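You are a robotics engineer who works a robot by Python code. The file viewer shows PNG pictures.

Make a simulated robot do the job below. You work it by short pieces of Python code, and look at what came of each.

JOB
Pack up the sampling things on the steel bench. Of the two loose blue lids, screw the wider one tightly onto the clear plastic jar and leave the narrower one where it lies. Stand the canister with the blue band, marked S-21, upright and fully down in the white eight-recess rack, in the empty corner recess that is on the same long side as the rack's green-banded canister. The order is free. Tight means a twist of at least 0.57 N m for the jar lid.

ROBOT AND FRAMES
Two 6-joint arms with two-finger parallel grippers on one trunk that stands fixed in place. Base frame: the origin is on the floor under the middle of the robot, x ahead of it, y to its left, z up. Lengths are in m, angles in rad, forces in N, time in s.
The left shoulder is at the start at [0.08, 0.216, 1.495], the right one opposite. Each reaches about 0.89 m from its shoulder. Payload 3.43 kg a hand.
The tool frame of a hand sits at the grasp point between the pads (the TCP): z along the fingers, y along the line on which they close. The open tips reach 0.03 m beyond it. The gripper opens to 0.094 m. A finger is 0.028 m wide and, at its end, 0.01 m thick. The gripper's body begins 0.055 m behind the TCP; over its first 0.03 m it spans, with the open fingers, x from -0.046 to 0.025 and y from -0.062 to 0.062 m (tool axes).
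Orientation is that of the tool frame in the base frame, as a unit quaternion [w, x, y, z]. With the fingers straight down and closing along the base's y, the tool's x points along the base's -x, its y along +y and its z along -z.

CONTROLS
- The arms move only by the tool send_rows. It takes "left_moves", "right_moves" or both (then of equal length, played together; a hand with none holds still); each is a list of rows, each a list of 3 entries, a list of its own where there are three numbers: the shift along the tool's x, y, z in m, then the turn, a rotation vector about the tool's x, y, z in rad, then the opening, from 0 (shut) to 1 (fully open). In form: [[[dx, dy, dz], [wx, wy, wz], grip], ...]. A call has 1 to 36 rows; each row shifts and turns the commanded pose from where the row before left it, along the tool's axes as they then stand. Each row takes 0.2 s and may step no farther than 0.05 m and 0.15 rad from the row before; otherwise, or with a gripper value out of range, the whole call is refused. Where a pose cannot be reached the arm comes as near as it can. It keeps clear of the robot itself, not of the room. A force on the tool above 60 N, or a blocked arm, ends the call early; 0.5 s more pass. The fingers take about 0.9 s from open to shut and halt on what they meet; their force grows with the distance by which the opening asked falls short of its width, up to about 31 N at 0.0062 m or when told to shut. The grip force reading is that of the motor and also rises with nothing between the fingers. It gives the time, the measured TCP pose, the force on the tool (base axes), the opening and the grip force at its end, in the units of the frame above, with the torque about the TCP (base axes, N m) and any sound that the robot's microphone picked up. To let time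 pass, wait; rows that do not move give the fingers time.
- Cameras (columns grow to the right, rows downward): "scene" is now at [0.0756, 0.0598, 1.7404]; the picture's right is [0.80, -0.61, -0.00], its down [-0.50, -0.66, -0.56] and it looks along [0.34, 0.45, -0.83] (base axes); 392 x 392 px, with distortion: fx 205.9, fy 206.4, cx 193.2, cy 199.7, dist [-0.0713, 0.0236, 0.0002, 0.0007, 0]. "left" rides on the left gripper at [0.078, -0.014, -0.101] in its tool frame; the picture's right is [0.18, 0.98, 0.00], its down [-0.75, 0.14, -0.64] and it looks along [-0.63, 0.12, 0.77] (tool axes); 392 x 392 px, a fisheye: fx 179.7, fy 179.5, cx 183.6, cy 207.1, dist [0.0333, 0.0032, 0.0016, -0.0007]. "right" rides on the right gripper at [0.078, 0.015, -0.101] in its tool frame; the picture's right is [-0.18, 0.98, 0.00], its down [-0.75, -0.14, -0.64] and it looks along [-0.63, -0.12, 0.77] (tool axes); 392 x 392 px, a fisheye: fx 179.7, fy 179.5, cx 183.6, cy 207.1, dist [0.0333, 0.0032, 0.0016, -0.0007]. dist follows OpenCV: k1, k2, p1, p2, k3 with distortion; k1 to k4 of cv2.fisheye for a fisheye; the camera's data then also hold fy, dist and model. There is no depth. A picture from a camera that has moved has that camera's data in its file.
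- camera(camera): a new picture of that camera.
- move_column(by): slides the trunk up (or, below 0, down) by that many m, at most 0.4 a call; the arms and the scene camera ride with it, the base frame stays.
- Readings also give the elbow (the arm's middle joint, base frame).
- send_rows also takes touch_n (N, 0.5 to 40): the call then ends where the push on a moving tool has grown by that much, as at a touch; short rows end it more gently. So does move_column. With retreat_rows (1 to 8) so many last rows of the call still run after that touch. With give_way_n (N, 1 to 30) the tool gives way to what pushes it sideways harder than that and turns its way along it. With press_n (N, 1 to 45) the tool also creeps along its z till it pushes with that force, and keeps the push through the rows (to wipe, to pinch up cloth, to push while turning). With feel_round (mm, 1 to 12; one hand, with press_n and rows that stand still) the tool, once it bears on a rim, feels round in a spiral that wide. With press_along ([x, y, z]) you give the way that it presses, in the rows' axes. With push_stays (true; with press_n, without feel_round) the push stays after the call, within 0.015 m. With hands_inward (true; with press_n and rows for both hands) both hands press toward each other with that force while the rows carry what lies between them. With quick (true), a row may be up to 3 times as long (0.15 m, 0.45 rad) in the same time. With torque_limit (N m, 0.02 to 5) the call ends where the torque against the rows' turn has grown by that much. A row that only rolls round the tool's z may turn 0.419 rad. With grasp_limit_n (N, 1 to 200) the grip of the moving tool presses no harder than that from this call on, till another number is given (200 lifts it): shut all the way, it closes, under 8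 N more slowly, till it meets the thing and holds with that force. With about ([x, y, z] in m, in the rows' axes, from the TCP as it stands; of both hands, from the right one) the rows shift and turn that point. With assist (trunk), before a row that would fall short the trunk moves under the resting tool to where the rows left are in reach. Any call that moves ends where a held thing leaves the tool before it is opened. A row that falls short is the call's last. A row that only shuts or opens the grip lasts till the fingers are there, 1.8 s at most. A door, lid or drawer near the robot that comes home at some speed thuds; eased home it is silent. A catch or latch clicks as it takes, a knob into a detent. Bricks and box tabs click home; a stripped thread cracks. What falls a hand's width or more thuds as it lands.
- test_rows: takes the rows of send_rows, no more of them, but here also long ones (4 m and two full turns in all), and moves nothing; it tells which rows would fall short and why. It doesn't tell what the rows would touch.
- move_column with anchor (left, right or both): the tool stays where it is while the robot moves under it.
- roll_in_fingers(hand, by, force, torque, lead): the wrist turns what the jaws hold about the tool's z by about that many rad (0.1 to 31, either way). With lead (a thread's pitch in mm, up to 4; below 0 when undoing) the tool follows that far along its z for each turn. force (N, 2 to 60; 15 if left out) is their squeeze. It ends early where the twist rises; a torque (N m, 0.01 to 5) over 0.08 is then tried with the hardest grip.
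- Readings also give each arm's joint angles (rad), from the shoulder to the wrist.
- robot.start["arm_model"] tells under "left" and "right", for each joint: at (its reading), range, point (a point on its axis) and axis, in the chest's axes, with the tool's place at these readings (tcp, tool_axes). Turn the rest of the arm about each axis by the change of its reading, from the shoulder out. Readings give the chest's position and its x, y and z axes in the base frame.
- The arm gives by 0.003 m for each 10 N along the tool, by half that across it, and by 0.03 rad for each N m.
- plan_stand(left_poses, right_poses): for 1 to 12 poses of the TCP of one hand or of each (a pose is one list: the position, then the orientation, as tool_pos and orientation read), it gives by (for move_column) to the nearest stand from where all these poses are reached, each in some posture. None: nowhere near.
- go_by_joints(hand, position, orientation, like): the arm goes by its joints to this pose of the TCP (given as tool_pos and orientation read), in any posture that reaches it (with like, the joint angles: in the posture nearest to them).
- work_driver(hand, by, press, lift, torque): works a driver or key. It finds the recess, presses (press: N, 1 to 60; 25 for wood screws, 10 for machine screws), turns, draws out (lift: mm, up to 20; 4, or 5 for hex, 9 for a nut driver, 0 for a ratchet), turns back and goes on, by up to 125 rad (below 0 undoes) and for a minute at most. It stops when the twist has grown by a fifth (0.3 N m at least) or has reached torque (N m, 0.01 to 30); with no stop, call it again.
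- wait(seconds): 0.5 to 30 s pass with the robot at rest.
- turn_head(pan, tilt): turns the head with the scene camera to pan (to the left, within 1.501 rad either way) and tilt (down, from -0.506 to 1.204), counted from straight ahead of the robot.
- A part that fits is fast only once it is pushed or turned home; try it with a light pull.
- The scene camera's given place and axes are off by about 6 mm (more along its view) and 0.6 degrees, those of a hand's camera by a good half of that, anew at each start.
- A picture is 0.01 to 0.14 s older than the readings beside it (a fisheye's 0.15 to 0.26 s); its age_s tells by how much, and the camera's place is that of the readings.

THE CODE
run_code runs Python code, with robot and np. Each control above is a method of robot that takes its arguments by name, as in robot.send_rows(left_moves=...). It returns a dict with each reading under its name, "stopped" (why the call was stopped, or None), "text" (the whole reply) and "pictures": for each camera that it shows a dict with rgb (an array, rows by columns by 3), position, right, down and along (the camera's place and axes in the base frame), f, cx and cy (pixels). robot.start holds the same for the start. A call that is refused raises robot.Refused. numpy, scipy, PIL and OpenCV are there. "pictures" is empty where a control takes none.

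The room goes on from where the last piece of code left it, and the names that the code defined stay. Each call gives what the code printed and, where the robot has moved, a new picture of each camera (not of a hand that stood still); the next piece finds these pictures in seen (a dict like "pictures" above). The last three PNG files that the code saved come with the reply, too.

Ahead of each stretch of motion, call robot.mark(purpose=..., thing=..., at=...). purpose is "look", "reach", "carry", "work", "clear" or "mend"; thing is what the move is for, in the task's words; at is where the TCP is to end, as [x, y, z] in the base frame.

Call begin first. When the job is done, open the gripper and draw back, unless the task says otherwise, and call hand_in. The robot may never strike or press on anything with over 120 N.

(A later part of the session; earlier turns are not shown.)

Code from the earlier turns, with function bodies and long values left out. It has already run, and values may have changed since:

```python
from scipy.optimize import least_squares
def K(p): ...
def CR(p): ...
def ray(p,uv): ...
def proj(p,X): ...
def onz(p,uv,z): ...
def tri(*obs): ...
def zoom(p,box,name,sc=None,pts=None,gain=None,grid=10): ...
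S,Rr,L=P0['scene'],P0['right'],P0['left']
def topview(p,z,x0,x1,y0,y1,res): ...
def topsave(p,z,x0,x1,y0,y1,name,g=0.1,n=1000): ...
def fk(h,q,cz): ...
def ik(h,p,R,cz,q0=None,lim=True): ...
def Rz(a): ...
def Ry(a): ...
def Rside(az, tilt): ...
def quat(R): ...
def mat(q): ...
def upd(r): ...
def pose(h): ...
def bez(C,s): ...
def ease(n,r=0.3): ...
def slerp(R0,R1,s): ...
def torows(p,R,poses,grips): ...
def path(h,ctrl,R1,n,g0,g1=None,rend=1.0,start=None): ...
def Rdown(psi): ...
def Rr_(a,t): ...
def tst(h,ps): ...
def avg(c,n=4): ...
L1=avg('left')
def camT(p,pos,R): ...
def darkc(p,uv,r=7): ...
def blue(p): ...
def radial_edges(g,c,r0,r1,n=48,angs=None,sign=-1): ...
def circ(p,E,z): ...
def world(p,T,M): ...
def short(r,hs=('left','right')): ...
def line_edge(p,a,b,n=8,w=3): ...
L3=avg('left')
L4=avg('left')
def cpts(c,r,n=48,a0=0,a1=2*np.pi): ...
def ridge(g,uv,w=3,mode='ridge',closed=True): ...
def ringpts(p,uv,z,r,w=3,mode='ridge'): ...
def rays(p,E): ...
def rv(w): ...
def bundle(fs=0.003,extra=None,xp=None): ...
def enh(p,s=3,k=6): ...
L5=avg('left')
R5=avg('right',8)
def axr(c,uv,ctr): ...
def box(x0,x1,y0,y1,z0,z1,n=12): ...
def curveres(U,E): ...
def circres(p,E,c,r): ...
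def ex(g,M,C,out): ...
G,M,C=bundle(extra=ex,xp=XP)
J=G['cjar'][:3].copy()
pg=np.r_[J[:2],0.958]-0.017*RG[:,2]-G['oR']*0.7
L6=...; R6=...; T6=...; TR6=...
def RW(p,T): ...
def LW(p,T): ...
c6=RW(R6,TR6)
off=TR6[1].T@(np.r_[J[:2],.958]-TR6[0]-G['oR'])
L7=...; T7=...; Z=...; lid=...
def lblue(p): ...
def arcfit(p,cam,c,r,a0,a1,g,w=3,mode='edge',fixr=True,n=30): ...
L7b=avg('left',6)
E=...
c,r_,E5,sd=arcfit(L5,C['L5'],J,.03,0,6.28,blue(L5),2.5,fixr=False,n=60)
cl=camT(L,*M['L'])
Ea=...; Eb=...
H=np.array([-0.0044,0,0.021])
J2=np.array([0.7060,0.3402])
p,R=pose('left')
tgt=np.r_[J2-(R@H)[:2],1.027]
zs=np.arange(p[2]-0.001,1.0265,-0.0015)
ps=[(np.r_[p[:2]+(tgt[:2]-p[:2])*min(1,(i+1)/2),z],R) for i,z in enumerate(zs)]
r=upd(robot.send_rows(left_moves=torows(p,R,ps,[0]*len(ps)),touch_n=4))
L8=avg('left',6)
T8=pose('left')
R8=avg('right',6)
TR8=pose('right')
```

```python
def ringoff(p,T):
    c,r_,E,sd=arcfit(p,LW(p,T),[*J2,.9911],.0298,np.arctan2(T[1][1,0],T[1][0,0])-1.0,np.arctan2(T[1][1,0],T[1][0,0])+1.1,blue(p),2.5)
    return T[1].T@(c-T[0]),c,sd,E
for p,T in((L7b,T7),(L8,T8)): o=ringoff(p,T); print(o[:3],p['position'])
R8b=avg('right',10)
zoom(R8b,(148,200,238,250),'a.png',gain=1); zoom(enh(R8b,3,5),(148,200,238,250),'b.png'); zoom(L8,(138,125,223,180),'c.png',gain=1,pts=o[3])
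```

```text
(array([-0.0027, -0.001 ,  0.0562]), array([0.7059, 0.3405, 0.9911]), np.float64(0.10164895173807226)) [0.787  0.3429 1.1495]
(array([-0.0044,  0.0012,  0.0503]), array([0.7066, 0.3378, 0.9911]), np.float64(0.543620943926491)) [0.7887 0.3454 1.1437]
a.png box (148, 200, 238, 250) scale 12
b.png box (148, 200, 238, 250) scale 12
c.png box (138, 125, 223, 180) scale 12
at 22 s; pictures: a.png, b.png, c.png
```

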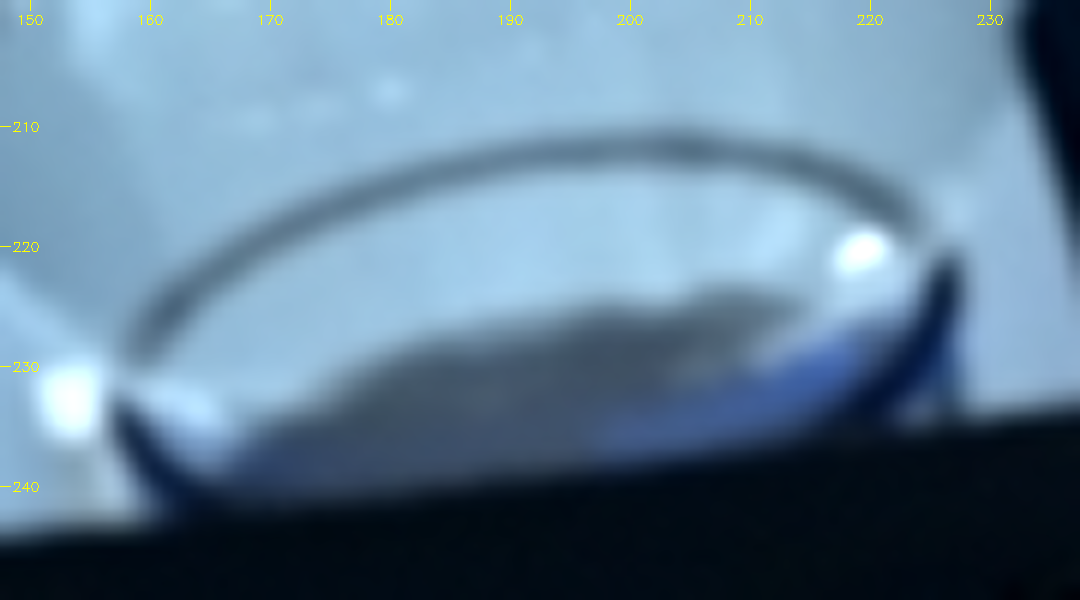

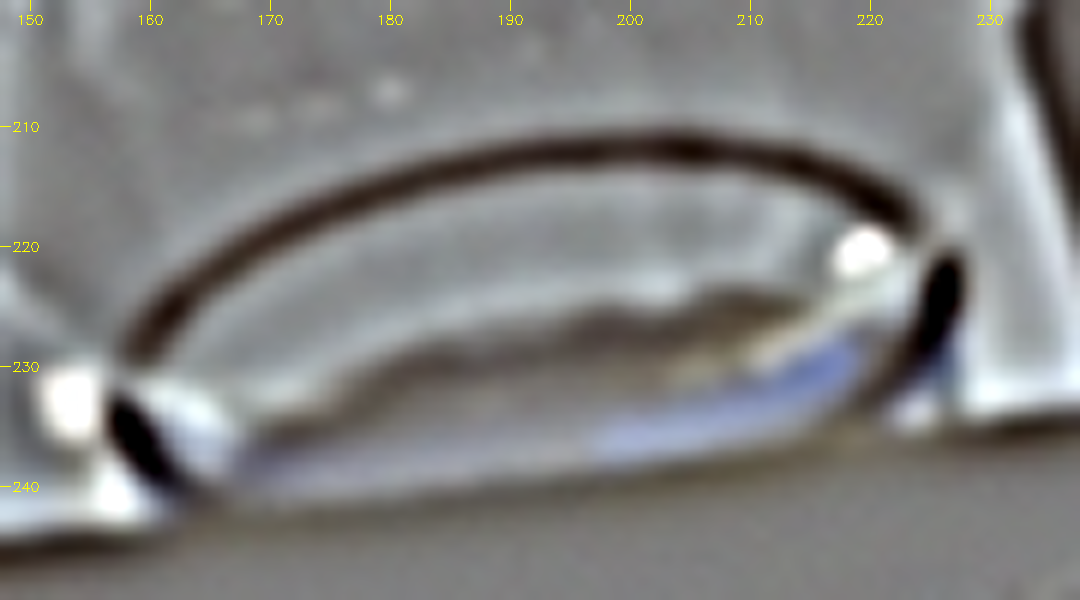

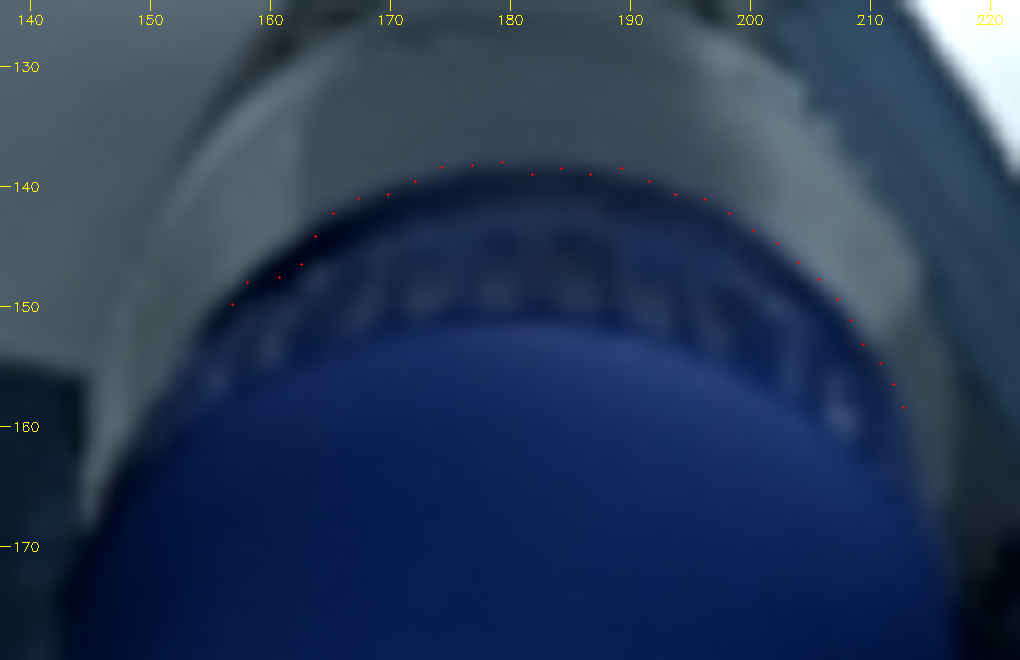

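```python
def ringoff2(p,T):
    a=np.arctan2(T[1][1,0],T[1][0,0])
    c,r_,E,sd=arcfit(p,LW(p,T),T[0]+T[1]@np.array([H[0],H[1],T[0][2]-.9911]),.0298,a-1.05,a+1.05,-p['rgb'][...,:2].mean(2).astype(float),2.5)
    return T[1].T@(c-T[0]),c,sd
print(ringoff2(L7b,T7),ringoff2(L8,T8))
dy=float(np.clip(ringoff2(L8,T8)[0][1],0.0005,0.0015))
rows=[[[0,dy/2,0],Z,0]]*2+[[Z,Z,0]]*6
r=upd(robot.send_rows(left_moves=rows,press_n=4)); short(r)
L9=avg('left',6); T9=pose('left'); R9=avg('right',6); TR9=pose('right'); print(ringoff2(L9,T9))
zoom(L9,(130,105,235,225),'a.png',gain=1,pts=proj(LW(L9,T9),np.r_[cpts([*J2,.9911],.0298,60),lid(T9,.021,.0302)]))
zoom(R9,(148,200,238,250),'b.png',gain=1)
```

```text
(array([-0.0023, -0.0008,  0.0562]), array([0.7063, 0.3403, 0.9911]), np.float64(0.21861463747534257)) (array([-0.0043,  0.001 ,  0.0503]), array([0.7067, 0.3381, 0.9911]), np.float64(0.13885567812158722))
stopped: None
clock: 23.3
left_tool_pos: [0.7085, 0.3389, 1.0345]
left_orientation: [-0.001, 0.998, -0.06, 0.0]
left_wrist_force: [-1.4, -1.6, 5.9]
left_mean force: [-0.57, -0.6, 0.4]
left_torque: [0.0, 0.06, 0.02]
left_width: 0.0598
left_grasp_force: 30.9
left_joint angles: [0.194, 1.051, 0.0, 0.904, 0.0, -1.955, 2.827]
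right_tool_pos: [0.6925, 0.3286, 0.9624]
right_orientation: [0.544, -0.291, 0.759, 0.208]
right_wrist_force: [3.3, 1.3, 0.6]
right_mean force: [0.45, 0.36, 1.29]
right_torque: [-0.01, -0.01, -0.02]
right_width: 0.0701
right_grasp_force: 30.8
right_joint angles: [-0.724, 1.0, 0.0, 0.337, 0.056, -0.093, -0.059]
left joints allow a turn about the tool's z of: [5.76, -0.175]
chest position: [-0.0002, 0.0005, 1.302]
(array([-0.004 , -0.0001,  0.0434]), array([0.7046, 0.3396, 0.9911]), np.float64(0.18826174821659386))
a.png box (130, 105, 235, 225) scale 9
b.png box (148, 200, 238, 250) scale 12
at 23 s; pictures: scene, left, a.png, b.png
```

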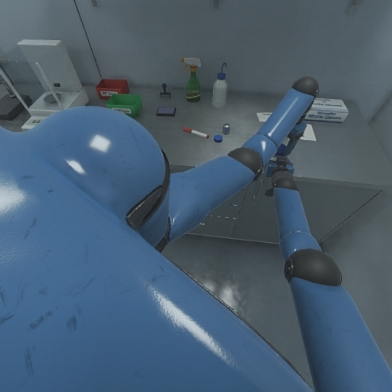

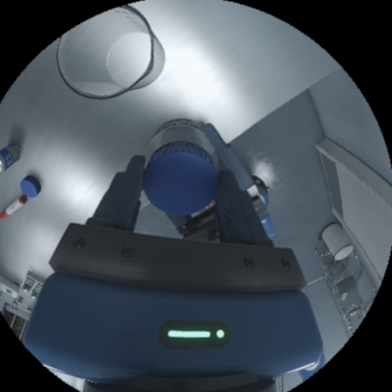

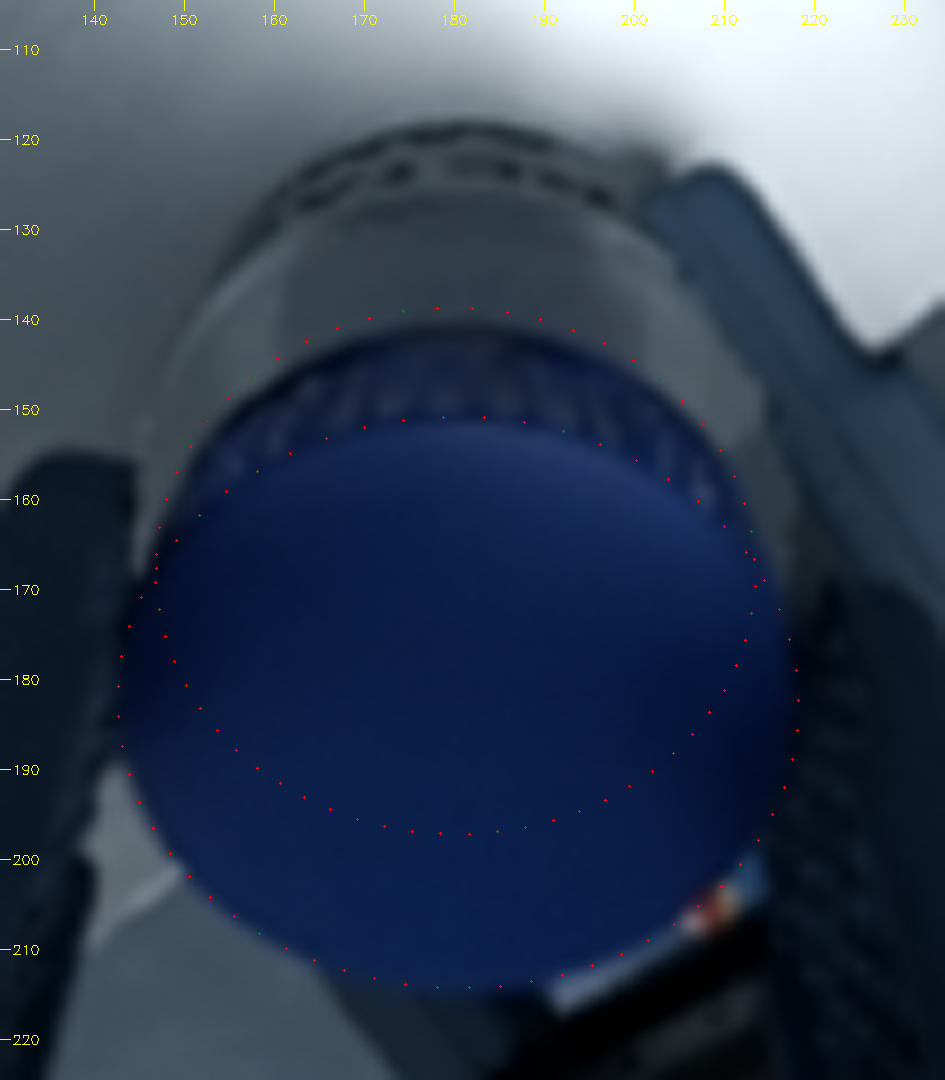

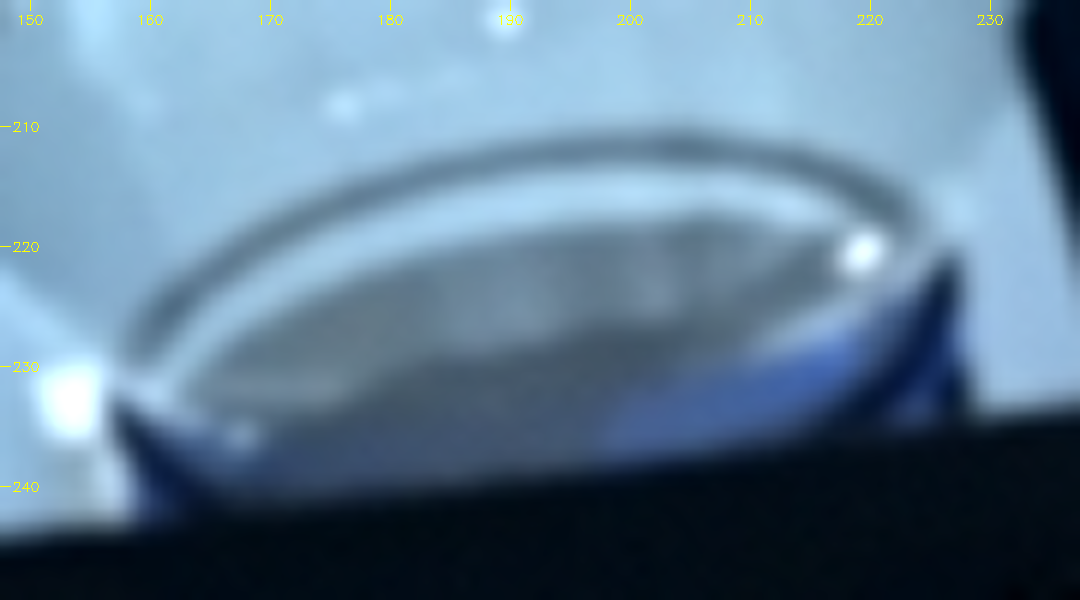

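```python
robot.mark(purpose='work',thing='screw the wider blue lid onto the clear plastic jar',at=[0.705,0.34,1.031])
ws=[0.05,0.1]+[0.145]*22+[0.13,0.115,0.1]+[0.09]*9
print(sum(ws))
AB=[-0.0042,0.0,0.028]
r=upd(robot.send_rows(left_moves=[[Z,[0,0,w],0] for w in ws],press_n=5,torque_limit=0.3,about=AB)); short(r)
L10=avg('left',4); T10=pose('left'); R10=avg('right',6); TR10=pose('right')
zoom(L10,(110,90,260,230),'a.png',gain=1,pts=proj(LW(L10,T10),lid(T10,.021,.0302)))
zoom(R10,(115,110,255,250),'b.png',gain=1)
```

```text
4.495
stopped: stopped in row 36 (left hand): the torque grew by the amount asked; the commanded pose is now the measured one
clock: 31.0
left_tool_pos: [0.7054, 0.3436, 1.0323]
left_orientation: [-0.003, 0.624, 0.781, -0.002]
left_wrist_force: [-2.5, 1.4, 0.2]
left_torque: [0.07, 0.05, -0.36]
left_width: 0.0598
left_grasp_force: 30.9
left_joint angles: [0.202, 1.037, 0.0, 0.927, -0.002, -1.967, -1.548]
right_tool_pos: [0.6928, 0.3285, 0.9626]
right_orientation: [0.544, -0.291, 0.759, 0.208]
right_wrist_force: [4.2, -1.9, 0.6]
right_torque: [0.11, 0.06, 0.3]
right_width: 0.0701
right_grasp_force: 30.9
right_joint angles: [-0.724, 0.997, 0.0, 0.344, 0.061, -0.099, -0.065]
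left joints allow a turn about the tool's z of: [1.396, -4.538]
chest position: [0.0, -0.0006, 1.3024]
stopped in row 36 (left hand): the torque grew by the amount asked; the commanded pose is now the measured one
a.png box (110, 90, 260, 230) scale 7
b.png box (115, 110, 255, 250) scale 7
at 31 s; pictures: scene, left, a.png, b.png
```

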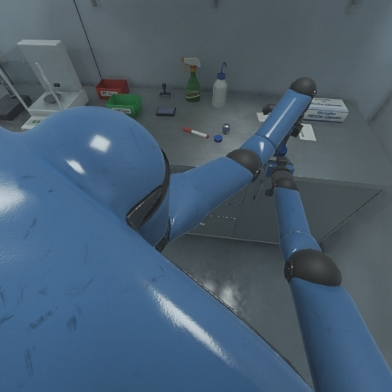

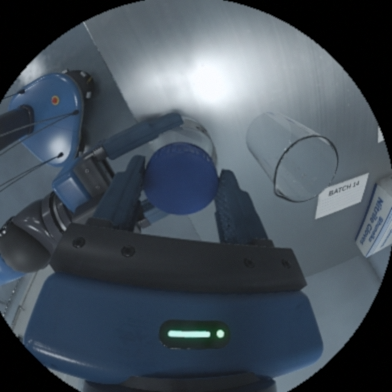

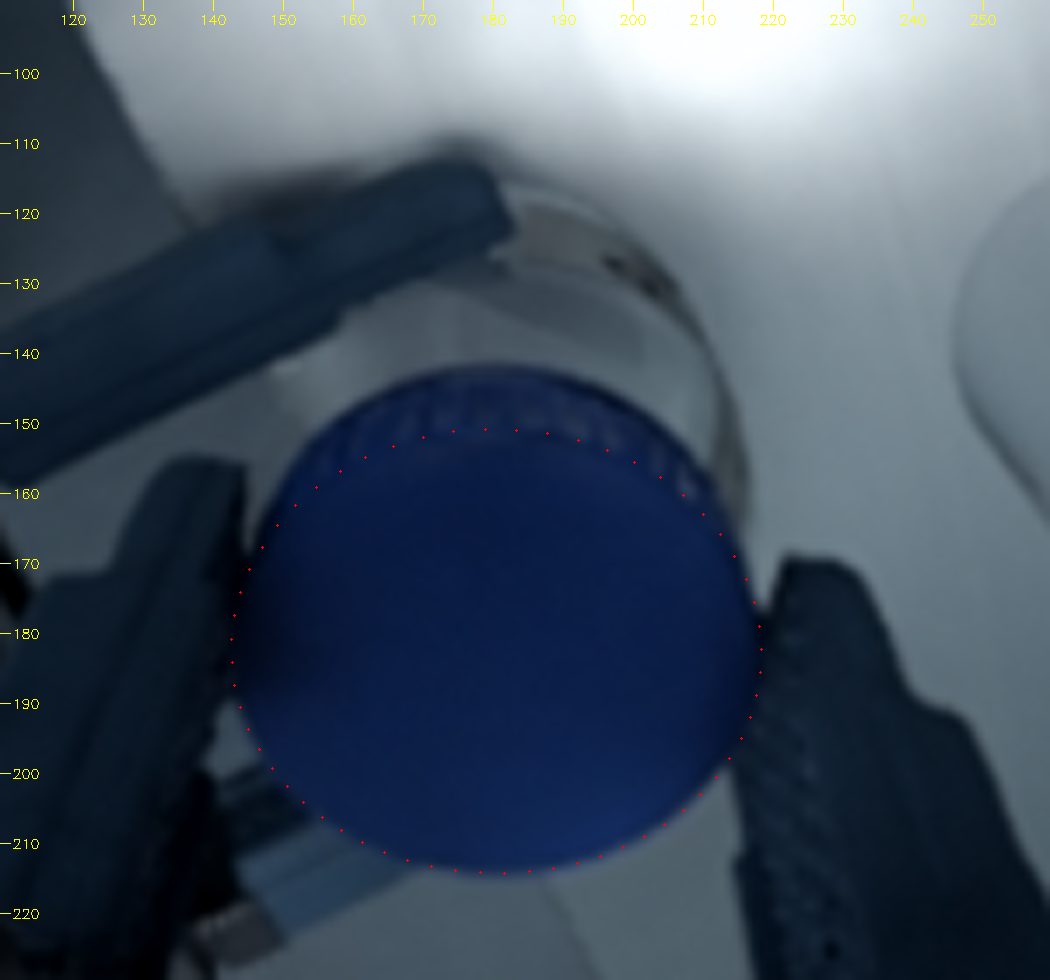

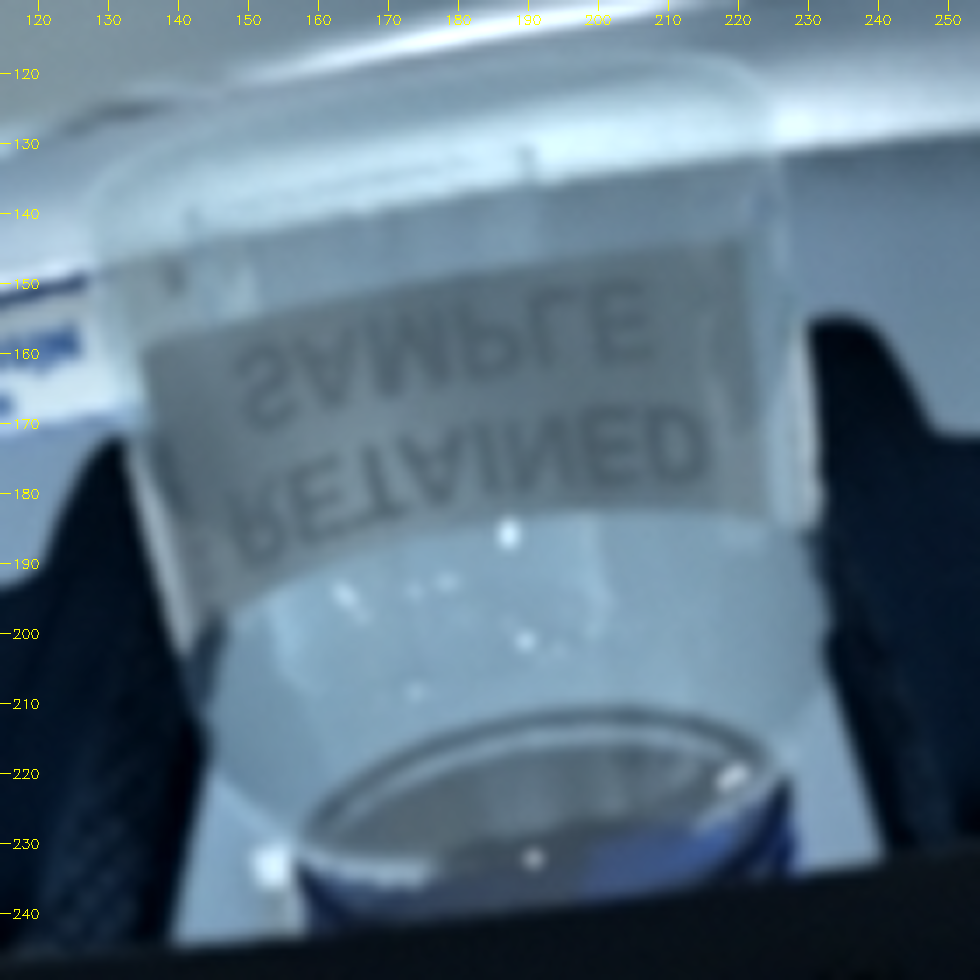

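```python
r=upd(robot.send_rows(left_moves=[[Z,[0,0,0.025],0]]*6+[[Z,Z,0]]*2,torque_limit=1.4,about=AB)); short(r)
```

```text
stopped: None
clock: 33.5
left_tool_pos: [0.7076, 0.3428, 1.0311]
left_orientation: [0.004, 0.666, 0.746, -0.002]
left_wrist_force: [4.9, -7.4, -1.8]
left_mean force: [4.79, -6.5, -1.9]
left_torque: [-0.14, -0.17, 0.69]
left_width: 0.0598
left_grasp_force: 31.4
left_joint angles: [0.201, 1.042, 0.0, 0.916, 0.01, -1.957, -1.655]
right_tool_pos: [0.6949, 0.3255, 0.9627]
right_orientation: [0.547, -0.289, 0.76, 0.199]
right_wrist_force: [-5.0, 6.6, 1.3]
right_mean force: [-4.86, 6.89, 1.56]
right_torque: [-0.27, -0.17, -0.53]
right_width: 0.0701
right_grasp_force: 30.1
right_joint angles: [-0.724, 1.0, 0.0, 0.34, -0.105, -0.099, 0.093]
left joints allow a turn about the tool's z of: [1.222, -4.538]
chest position: [-0.0001, -0.0002, 1.3025]
at 34 s; pictures: scene, left
```

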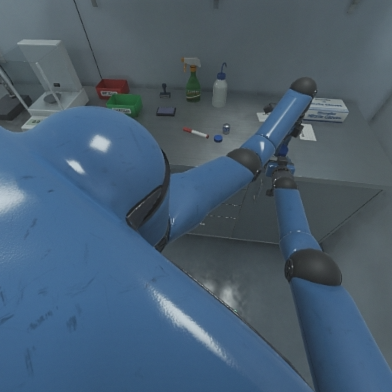

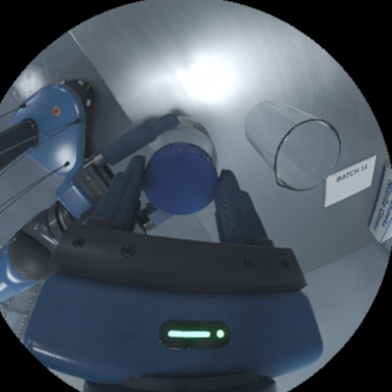

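```python
L11=avg('left',4); R11=avg('right',6)
r=upd(robot.send_rows(left_moves=[[Z,[0,0,0.02],0]]*3+[[Z,Z,0]]*2,about=AB)); short(r)
L12=avg('left',4); T12=pose('left'); R12=avg('right',6); TR12=pose('right')
zoom(L12,(110,90,260,230),'a.png',gain=1,pts=proj(LW(L12,T12),lid(T12,.021,.0302)))
zoom(R11,(115,110,255,250),'b.png',gain=1); zoom(R12,(115,110,255,250),'c.png',gain=1)
```

```text
stopped: None
clock: 34.6
left_tool_pos: [0.7081, 0.3424, 1.0311]
left_orientation: [0.006, 0.687, 0.727, -0.004]
left_wrist_force: [4.7, -6.5, 0.1]
left_mean force: [5.14, -7.81, -0.76]
left_torque: [-0.14, -0.19, 0.84]
left_width: 0.0598
left_grasp_force: 31.2
left_joint angles: [0.201, 1.044, 0.0, 0.911, 0.012, -1.953, -1.709]
right_tool_pos: [0.6951, 0.325, 0.9627]
right_orientation: [0.547, -0.289, 0.76, 0.199]
right_wrist_force: [-4.6, 8.3, 1.0]
right_mean force: [-5.38, 7.73, 1.11]
right_torque: [-0.3, -0.14, -0.65]
right_width: 0.0701
right_grasp_force: 30.9
right_joint angles: [-0.724, 1.0, 0.0, 0.34, -0.122, -0.099, 0.11]
left joints allow a turn about the tool's z of: [1.222, -4.712]
chest position: [-0.0004, -0.0002, 1.3025]
a.png box (110, 90, 260, 230) scale 7
b.png box (115, 110, 255, 250) scale 7
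c.png box (115, 110, 255, 250) scale 7
at 35 s; pictures: scene, left, a.png, b.png, c.png
```

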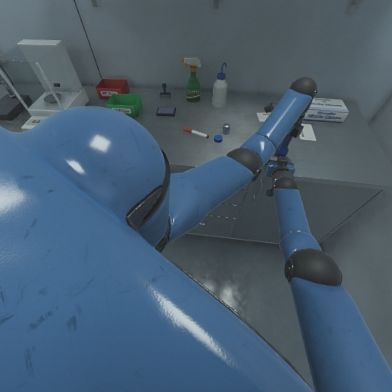

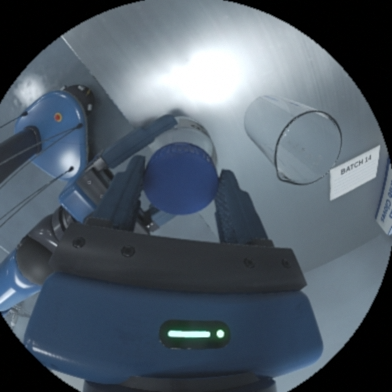

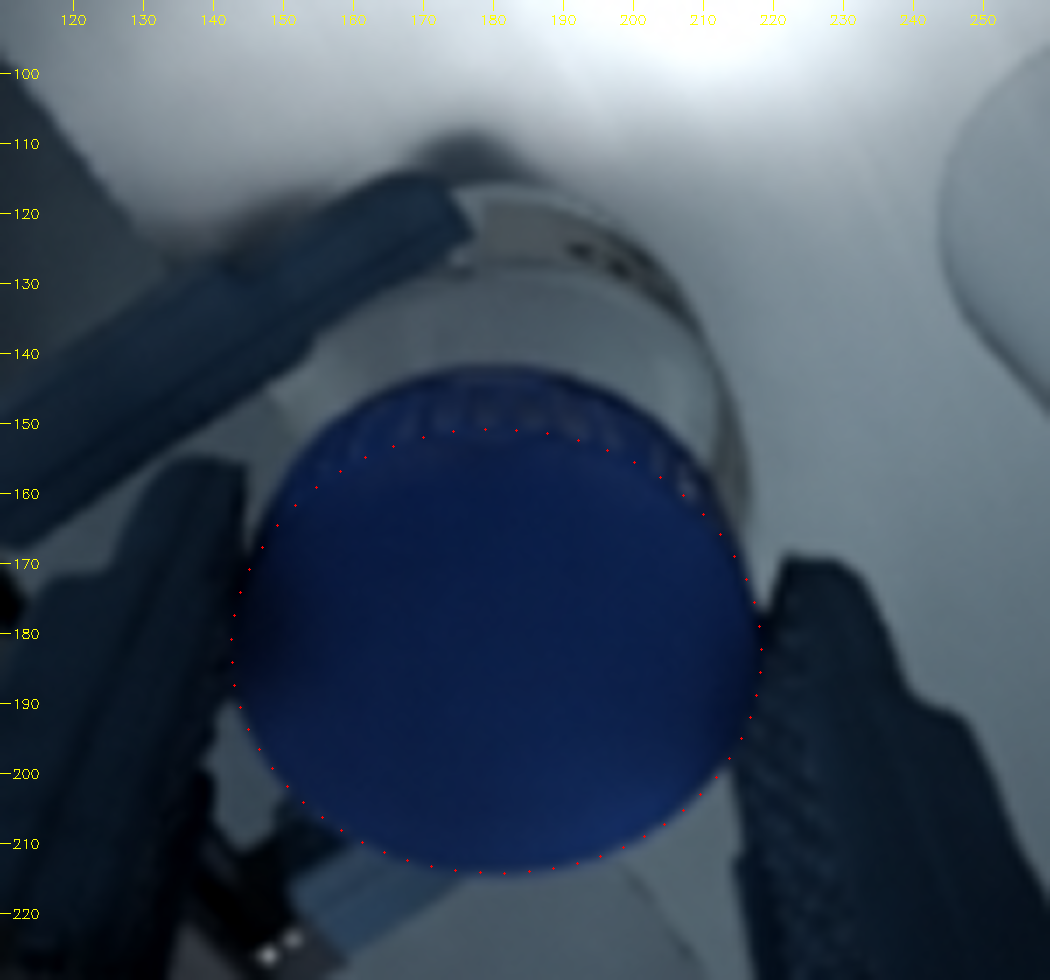

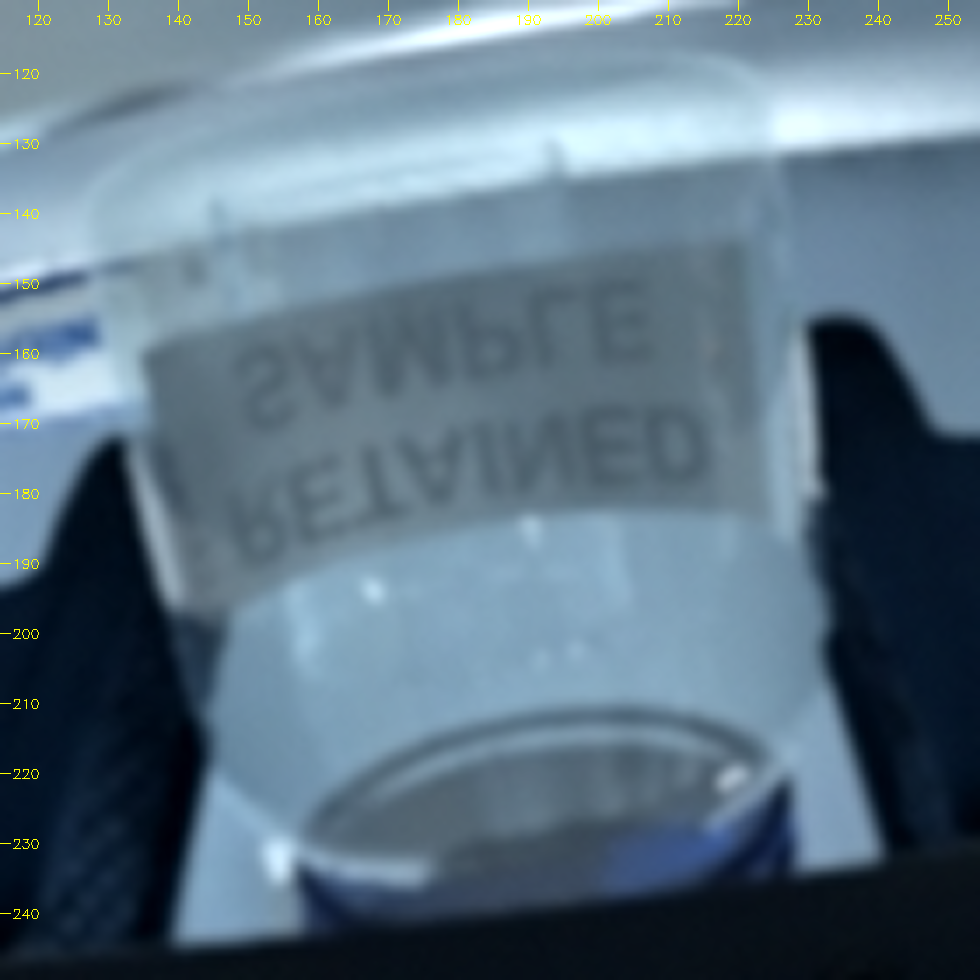

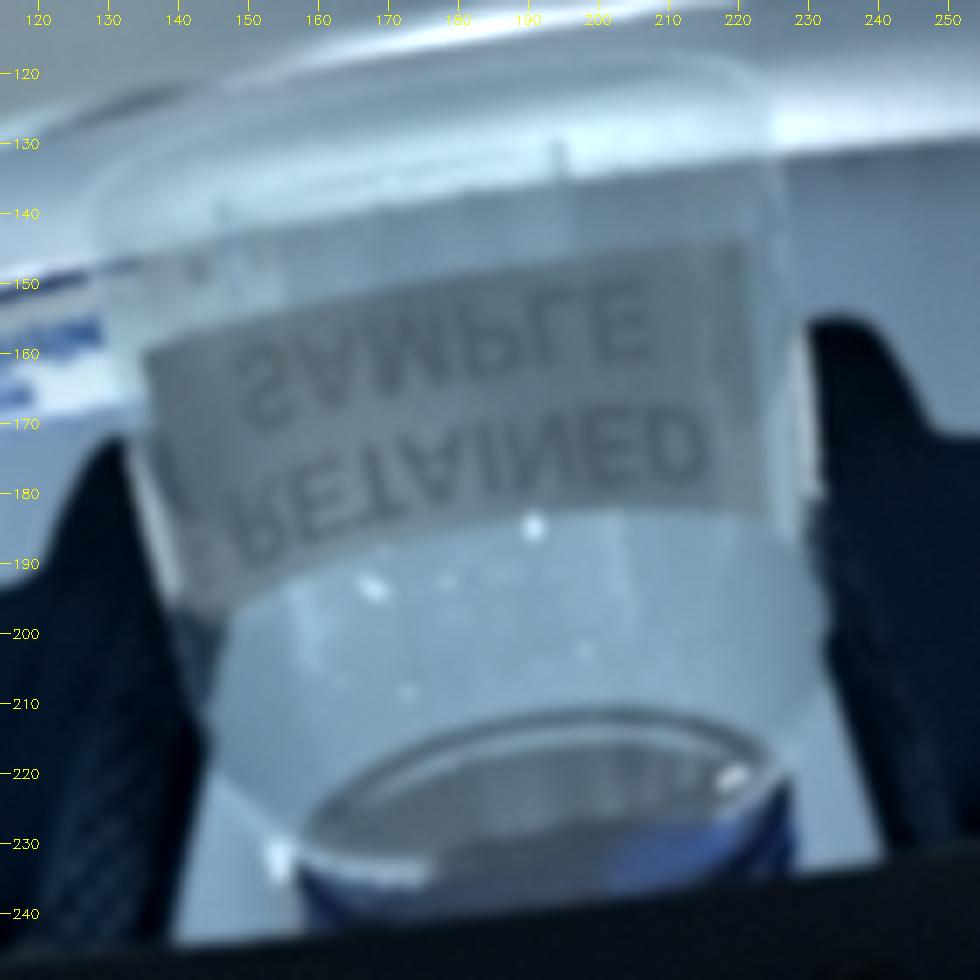

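```python
from scipy.spatial import ConvexHull
def hull(U,n=240):
    h=U[ConvexHull(U).vertices]; h=np.r_[h,h[:1]]; s=np.r_[0,np.cumsum(np.linalg.norm(np.diff(h,axis=0),axis=1))]; t=np.linspace(0,s[-1],n,endpoint=False)
    return np.stack([np.interp(t,s,h[:,0]),np.interp(t,s,h[:,1])],1)
def sil(c,x,n=240): return hull(proj(c,np.r_[cpts([x[0],x[1],x[2]],x[4],60),cpts([x[0],x[1],x[3]],x[4],60)]),n)
EC={'L1':[(11.8,152),(14,145),(20,141.3),(28,137),(36.5,132.5),(43,136),(46.6,145),(45,151.5),(39.5,155.5),(32,162),(24,166.3),(16,162.5)],
    'L4':[(32,138),(35,131),(42,128),(49,123.6),(55,120.8),(61,123),(64.8,131),(63,137.5),(58,141),(50,147),(42.5,151.3),(35.5,147)]}
def f(x):
    o=[curveres(sil(C[k],x),np.array(E,float)) for k,E in EC.items()]
    o.append(curveres(sil(C['R5'],x),np.array([(267.7,110),(269.5,122),(280.7,110),(282.3,122),(276,127.3),(274,108)],float))*.5)
    return np.concatenate(o)
s=least_squares(f,[.697,.62,.91,.96,.017],x_scale=1e-3); CAN=s.x; print(CAN,np.std(s.fun))
zoom(L1,(5,120,60,175),'a.png',pts=sil(C['L1'],CAN,60)); zoom(R5,(255,95,320,140),'b.png',pts=np.r_[sil(C['R5'],CAN,60),sil(C['R5'],[*G['csmall'][:2],.91,G['csmall'][2],.0195],60)])
for z in(.925,.935,.945):
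    a,b,c=[onz(C['L0'],uv,z) for uv in[(197,75),(227.5,122.5),(323,73.5)]]; print(z,a,b,c,np.linalg.norm(a-b),np.linalg.norm(b-c))
topsave(C['L0'],0.935,0.0,0.3,0.78,1.08,'c.png',g=0.05)
```

```text
[0.7014 0.6245 0.9109 0.952  0.0157] 0.2917552355076352
a.png box (5, 120, 60, 175) scale 20
b.png box (255, 95, 320, 140) scale 16
0.925 [0.1915 0.8123 0.925 ] [0.2617 0.884  0.925 ] [0.1036 1.0393 0.925 ] 0.10034826157723241 0.22169971834472033
0.935 [0.1918 0.8117 0.935 ] [0.2599 0.8811 0.935 ] [0.1066 1.0317 0.935 ] 0.09726980922943036 0.21489848424541225
0.945 [0.1921 0.811  0.945 ] [0.2581 0.8783 0.945 ] [0.1096 1.0241 0.945 ] 0.09419135688162833 0.20809725014610422
at 35 s; pictures: a.png, b.png, c.png
```

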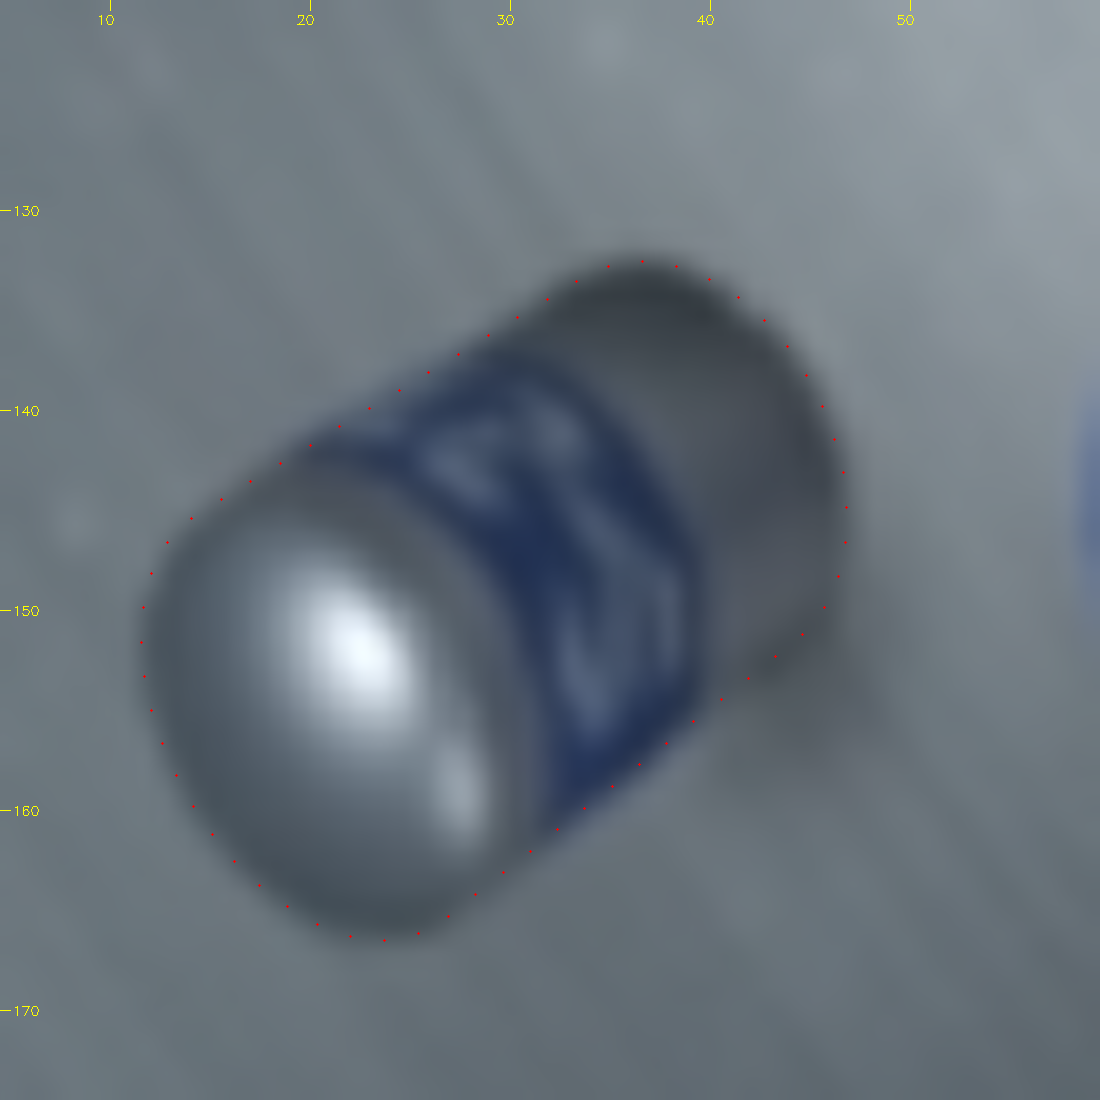

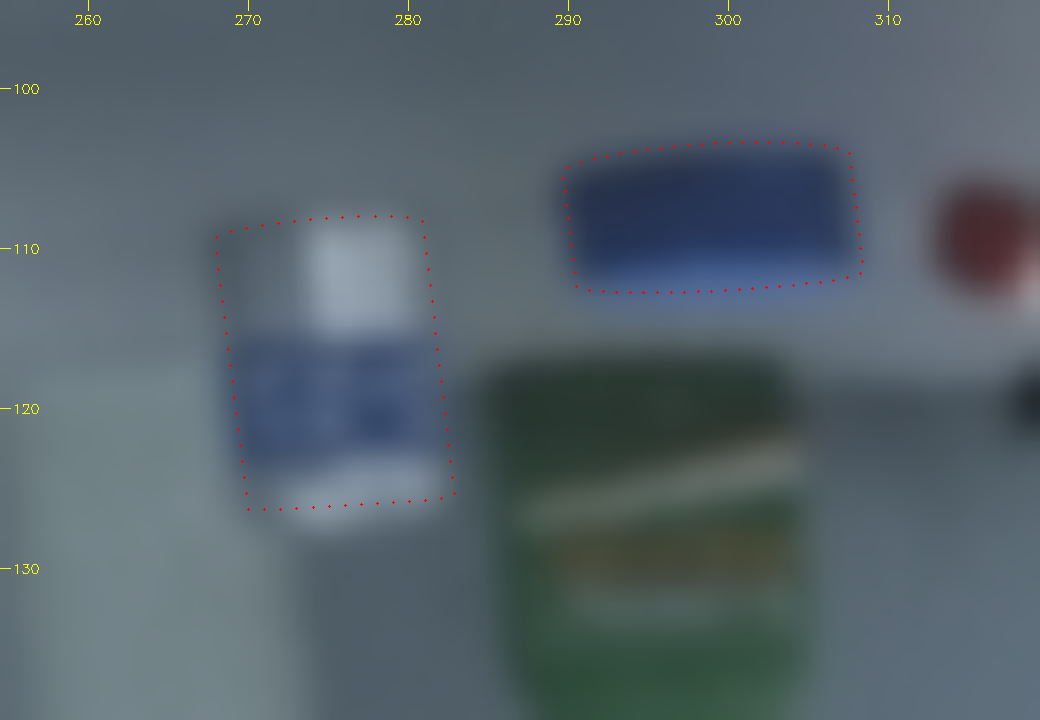

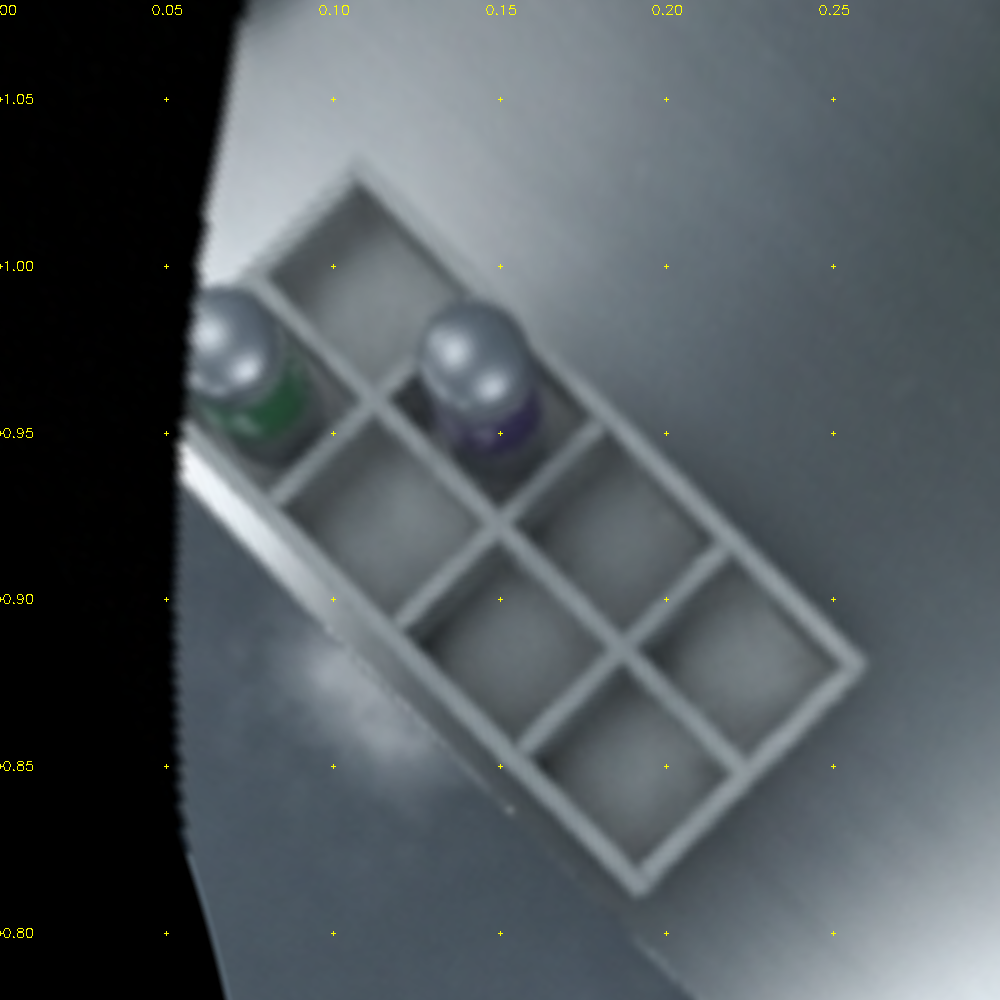

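```python
robot.mark(purpose='clear',thing='the wider blue lid and the clear plastic jar',at=[0.706,0.343,1.06])
r=upd(robot.send_rows(left_moves=[[Z,Z,0.8],[Z,Z,0.8]],right_moves=[[Z,Z,0.0],[Z,Z,1.0]])); short(r)
L13=avg('left',4); T13=pose('left'); R13=avg('right',6); TR13=pose('right')
zoom(L13,(90,80,260,230),'a.png',gain=1); zoom(R13,(105,100,265,250),'b.png',gain=1)
zoom(L,(255,25,330,100),'c.png',gain=1)
```

```text
stopped: None
clock: 36.6
left_tool_pos: [0.7081, 0.3424, 1.0315]
left_orientation: [0.007, 0.687, 0.726, -0.002]
left_wrist_force: [-1.2, -0.1, -0.3]
left_mean force: [-0.38, 0.02, 0.05]
left_torque: [-0.01, -0.01, -0.03]
left_width: 0.0749
left_grasp_force: 0.1
left_joint angles: [0.201, 1.042, 0.0, 0.916, 0.014, -1.955, -1.712]
right_tool_pos: [0.694, 0.3283, 0.9625]
right_orientation: [0.545, -0.289, 0.76, 0.205]
right_wrist_force: [0.3, -0.3, -0.3]
right_mean force: [0.25, 0.03, 0.98]
right_torque: [-0.01, -0.01, 0.01]
right_width: 0.094
right_grasp_force: 0.1
right_joint angles: [-0.724, 1.0, 0.0, 0.333, 0.0, -0.091, -0.003]
left joints allow a turn about the tool's z of: [1.222, -4.712]
right joints allow a turn about the tool's z of: [5.76, -5.76]
chest position: [-0.0003, -0.0003, 1.3025]
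a.png box (90, 80, 260, 230) scale 6
b.png box (105, 100, 265, 250) scale 6
c.png box (255, 25, 330, 100) scale 14
at 37 s; pictures: scene, right, left, a.png, b.png, c.png
```

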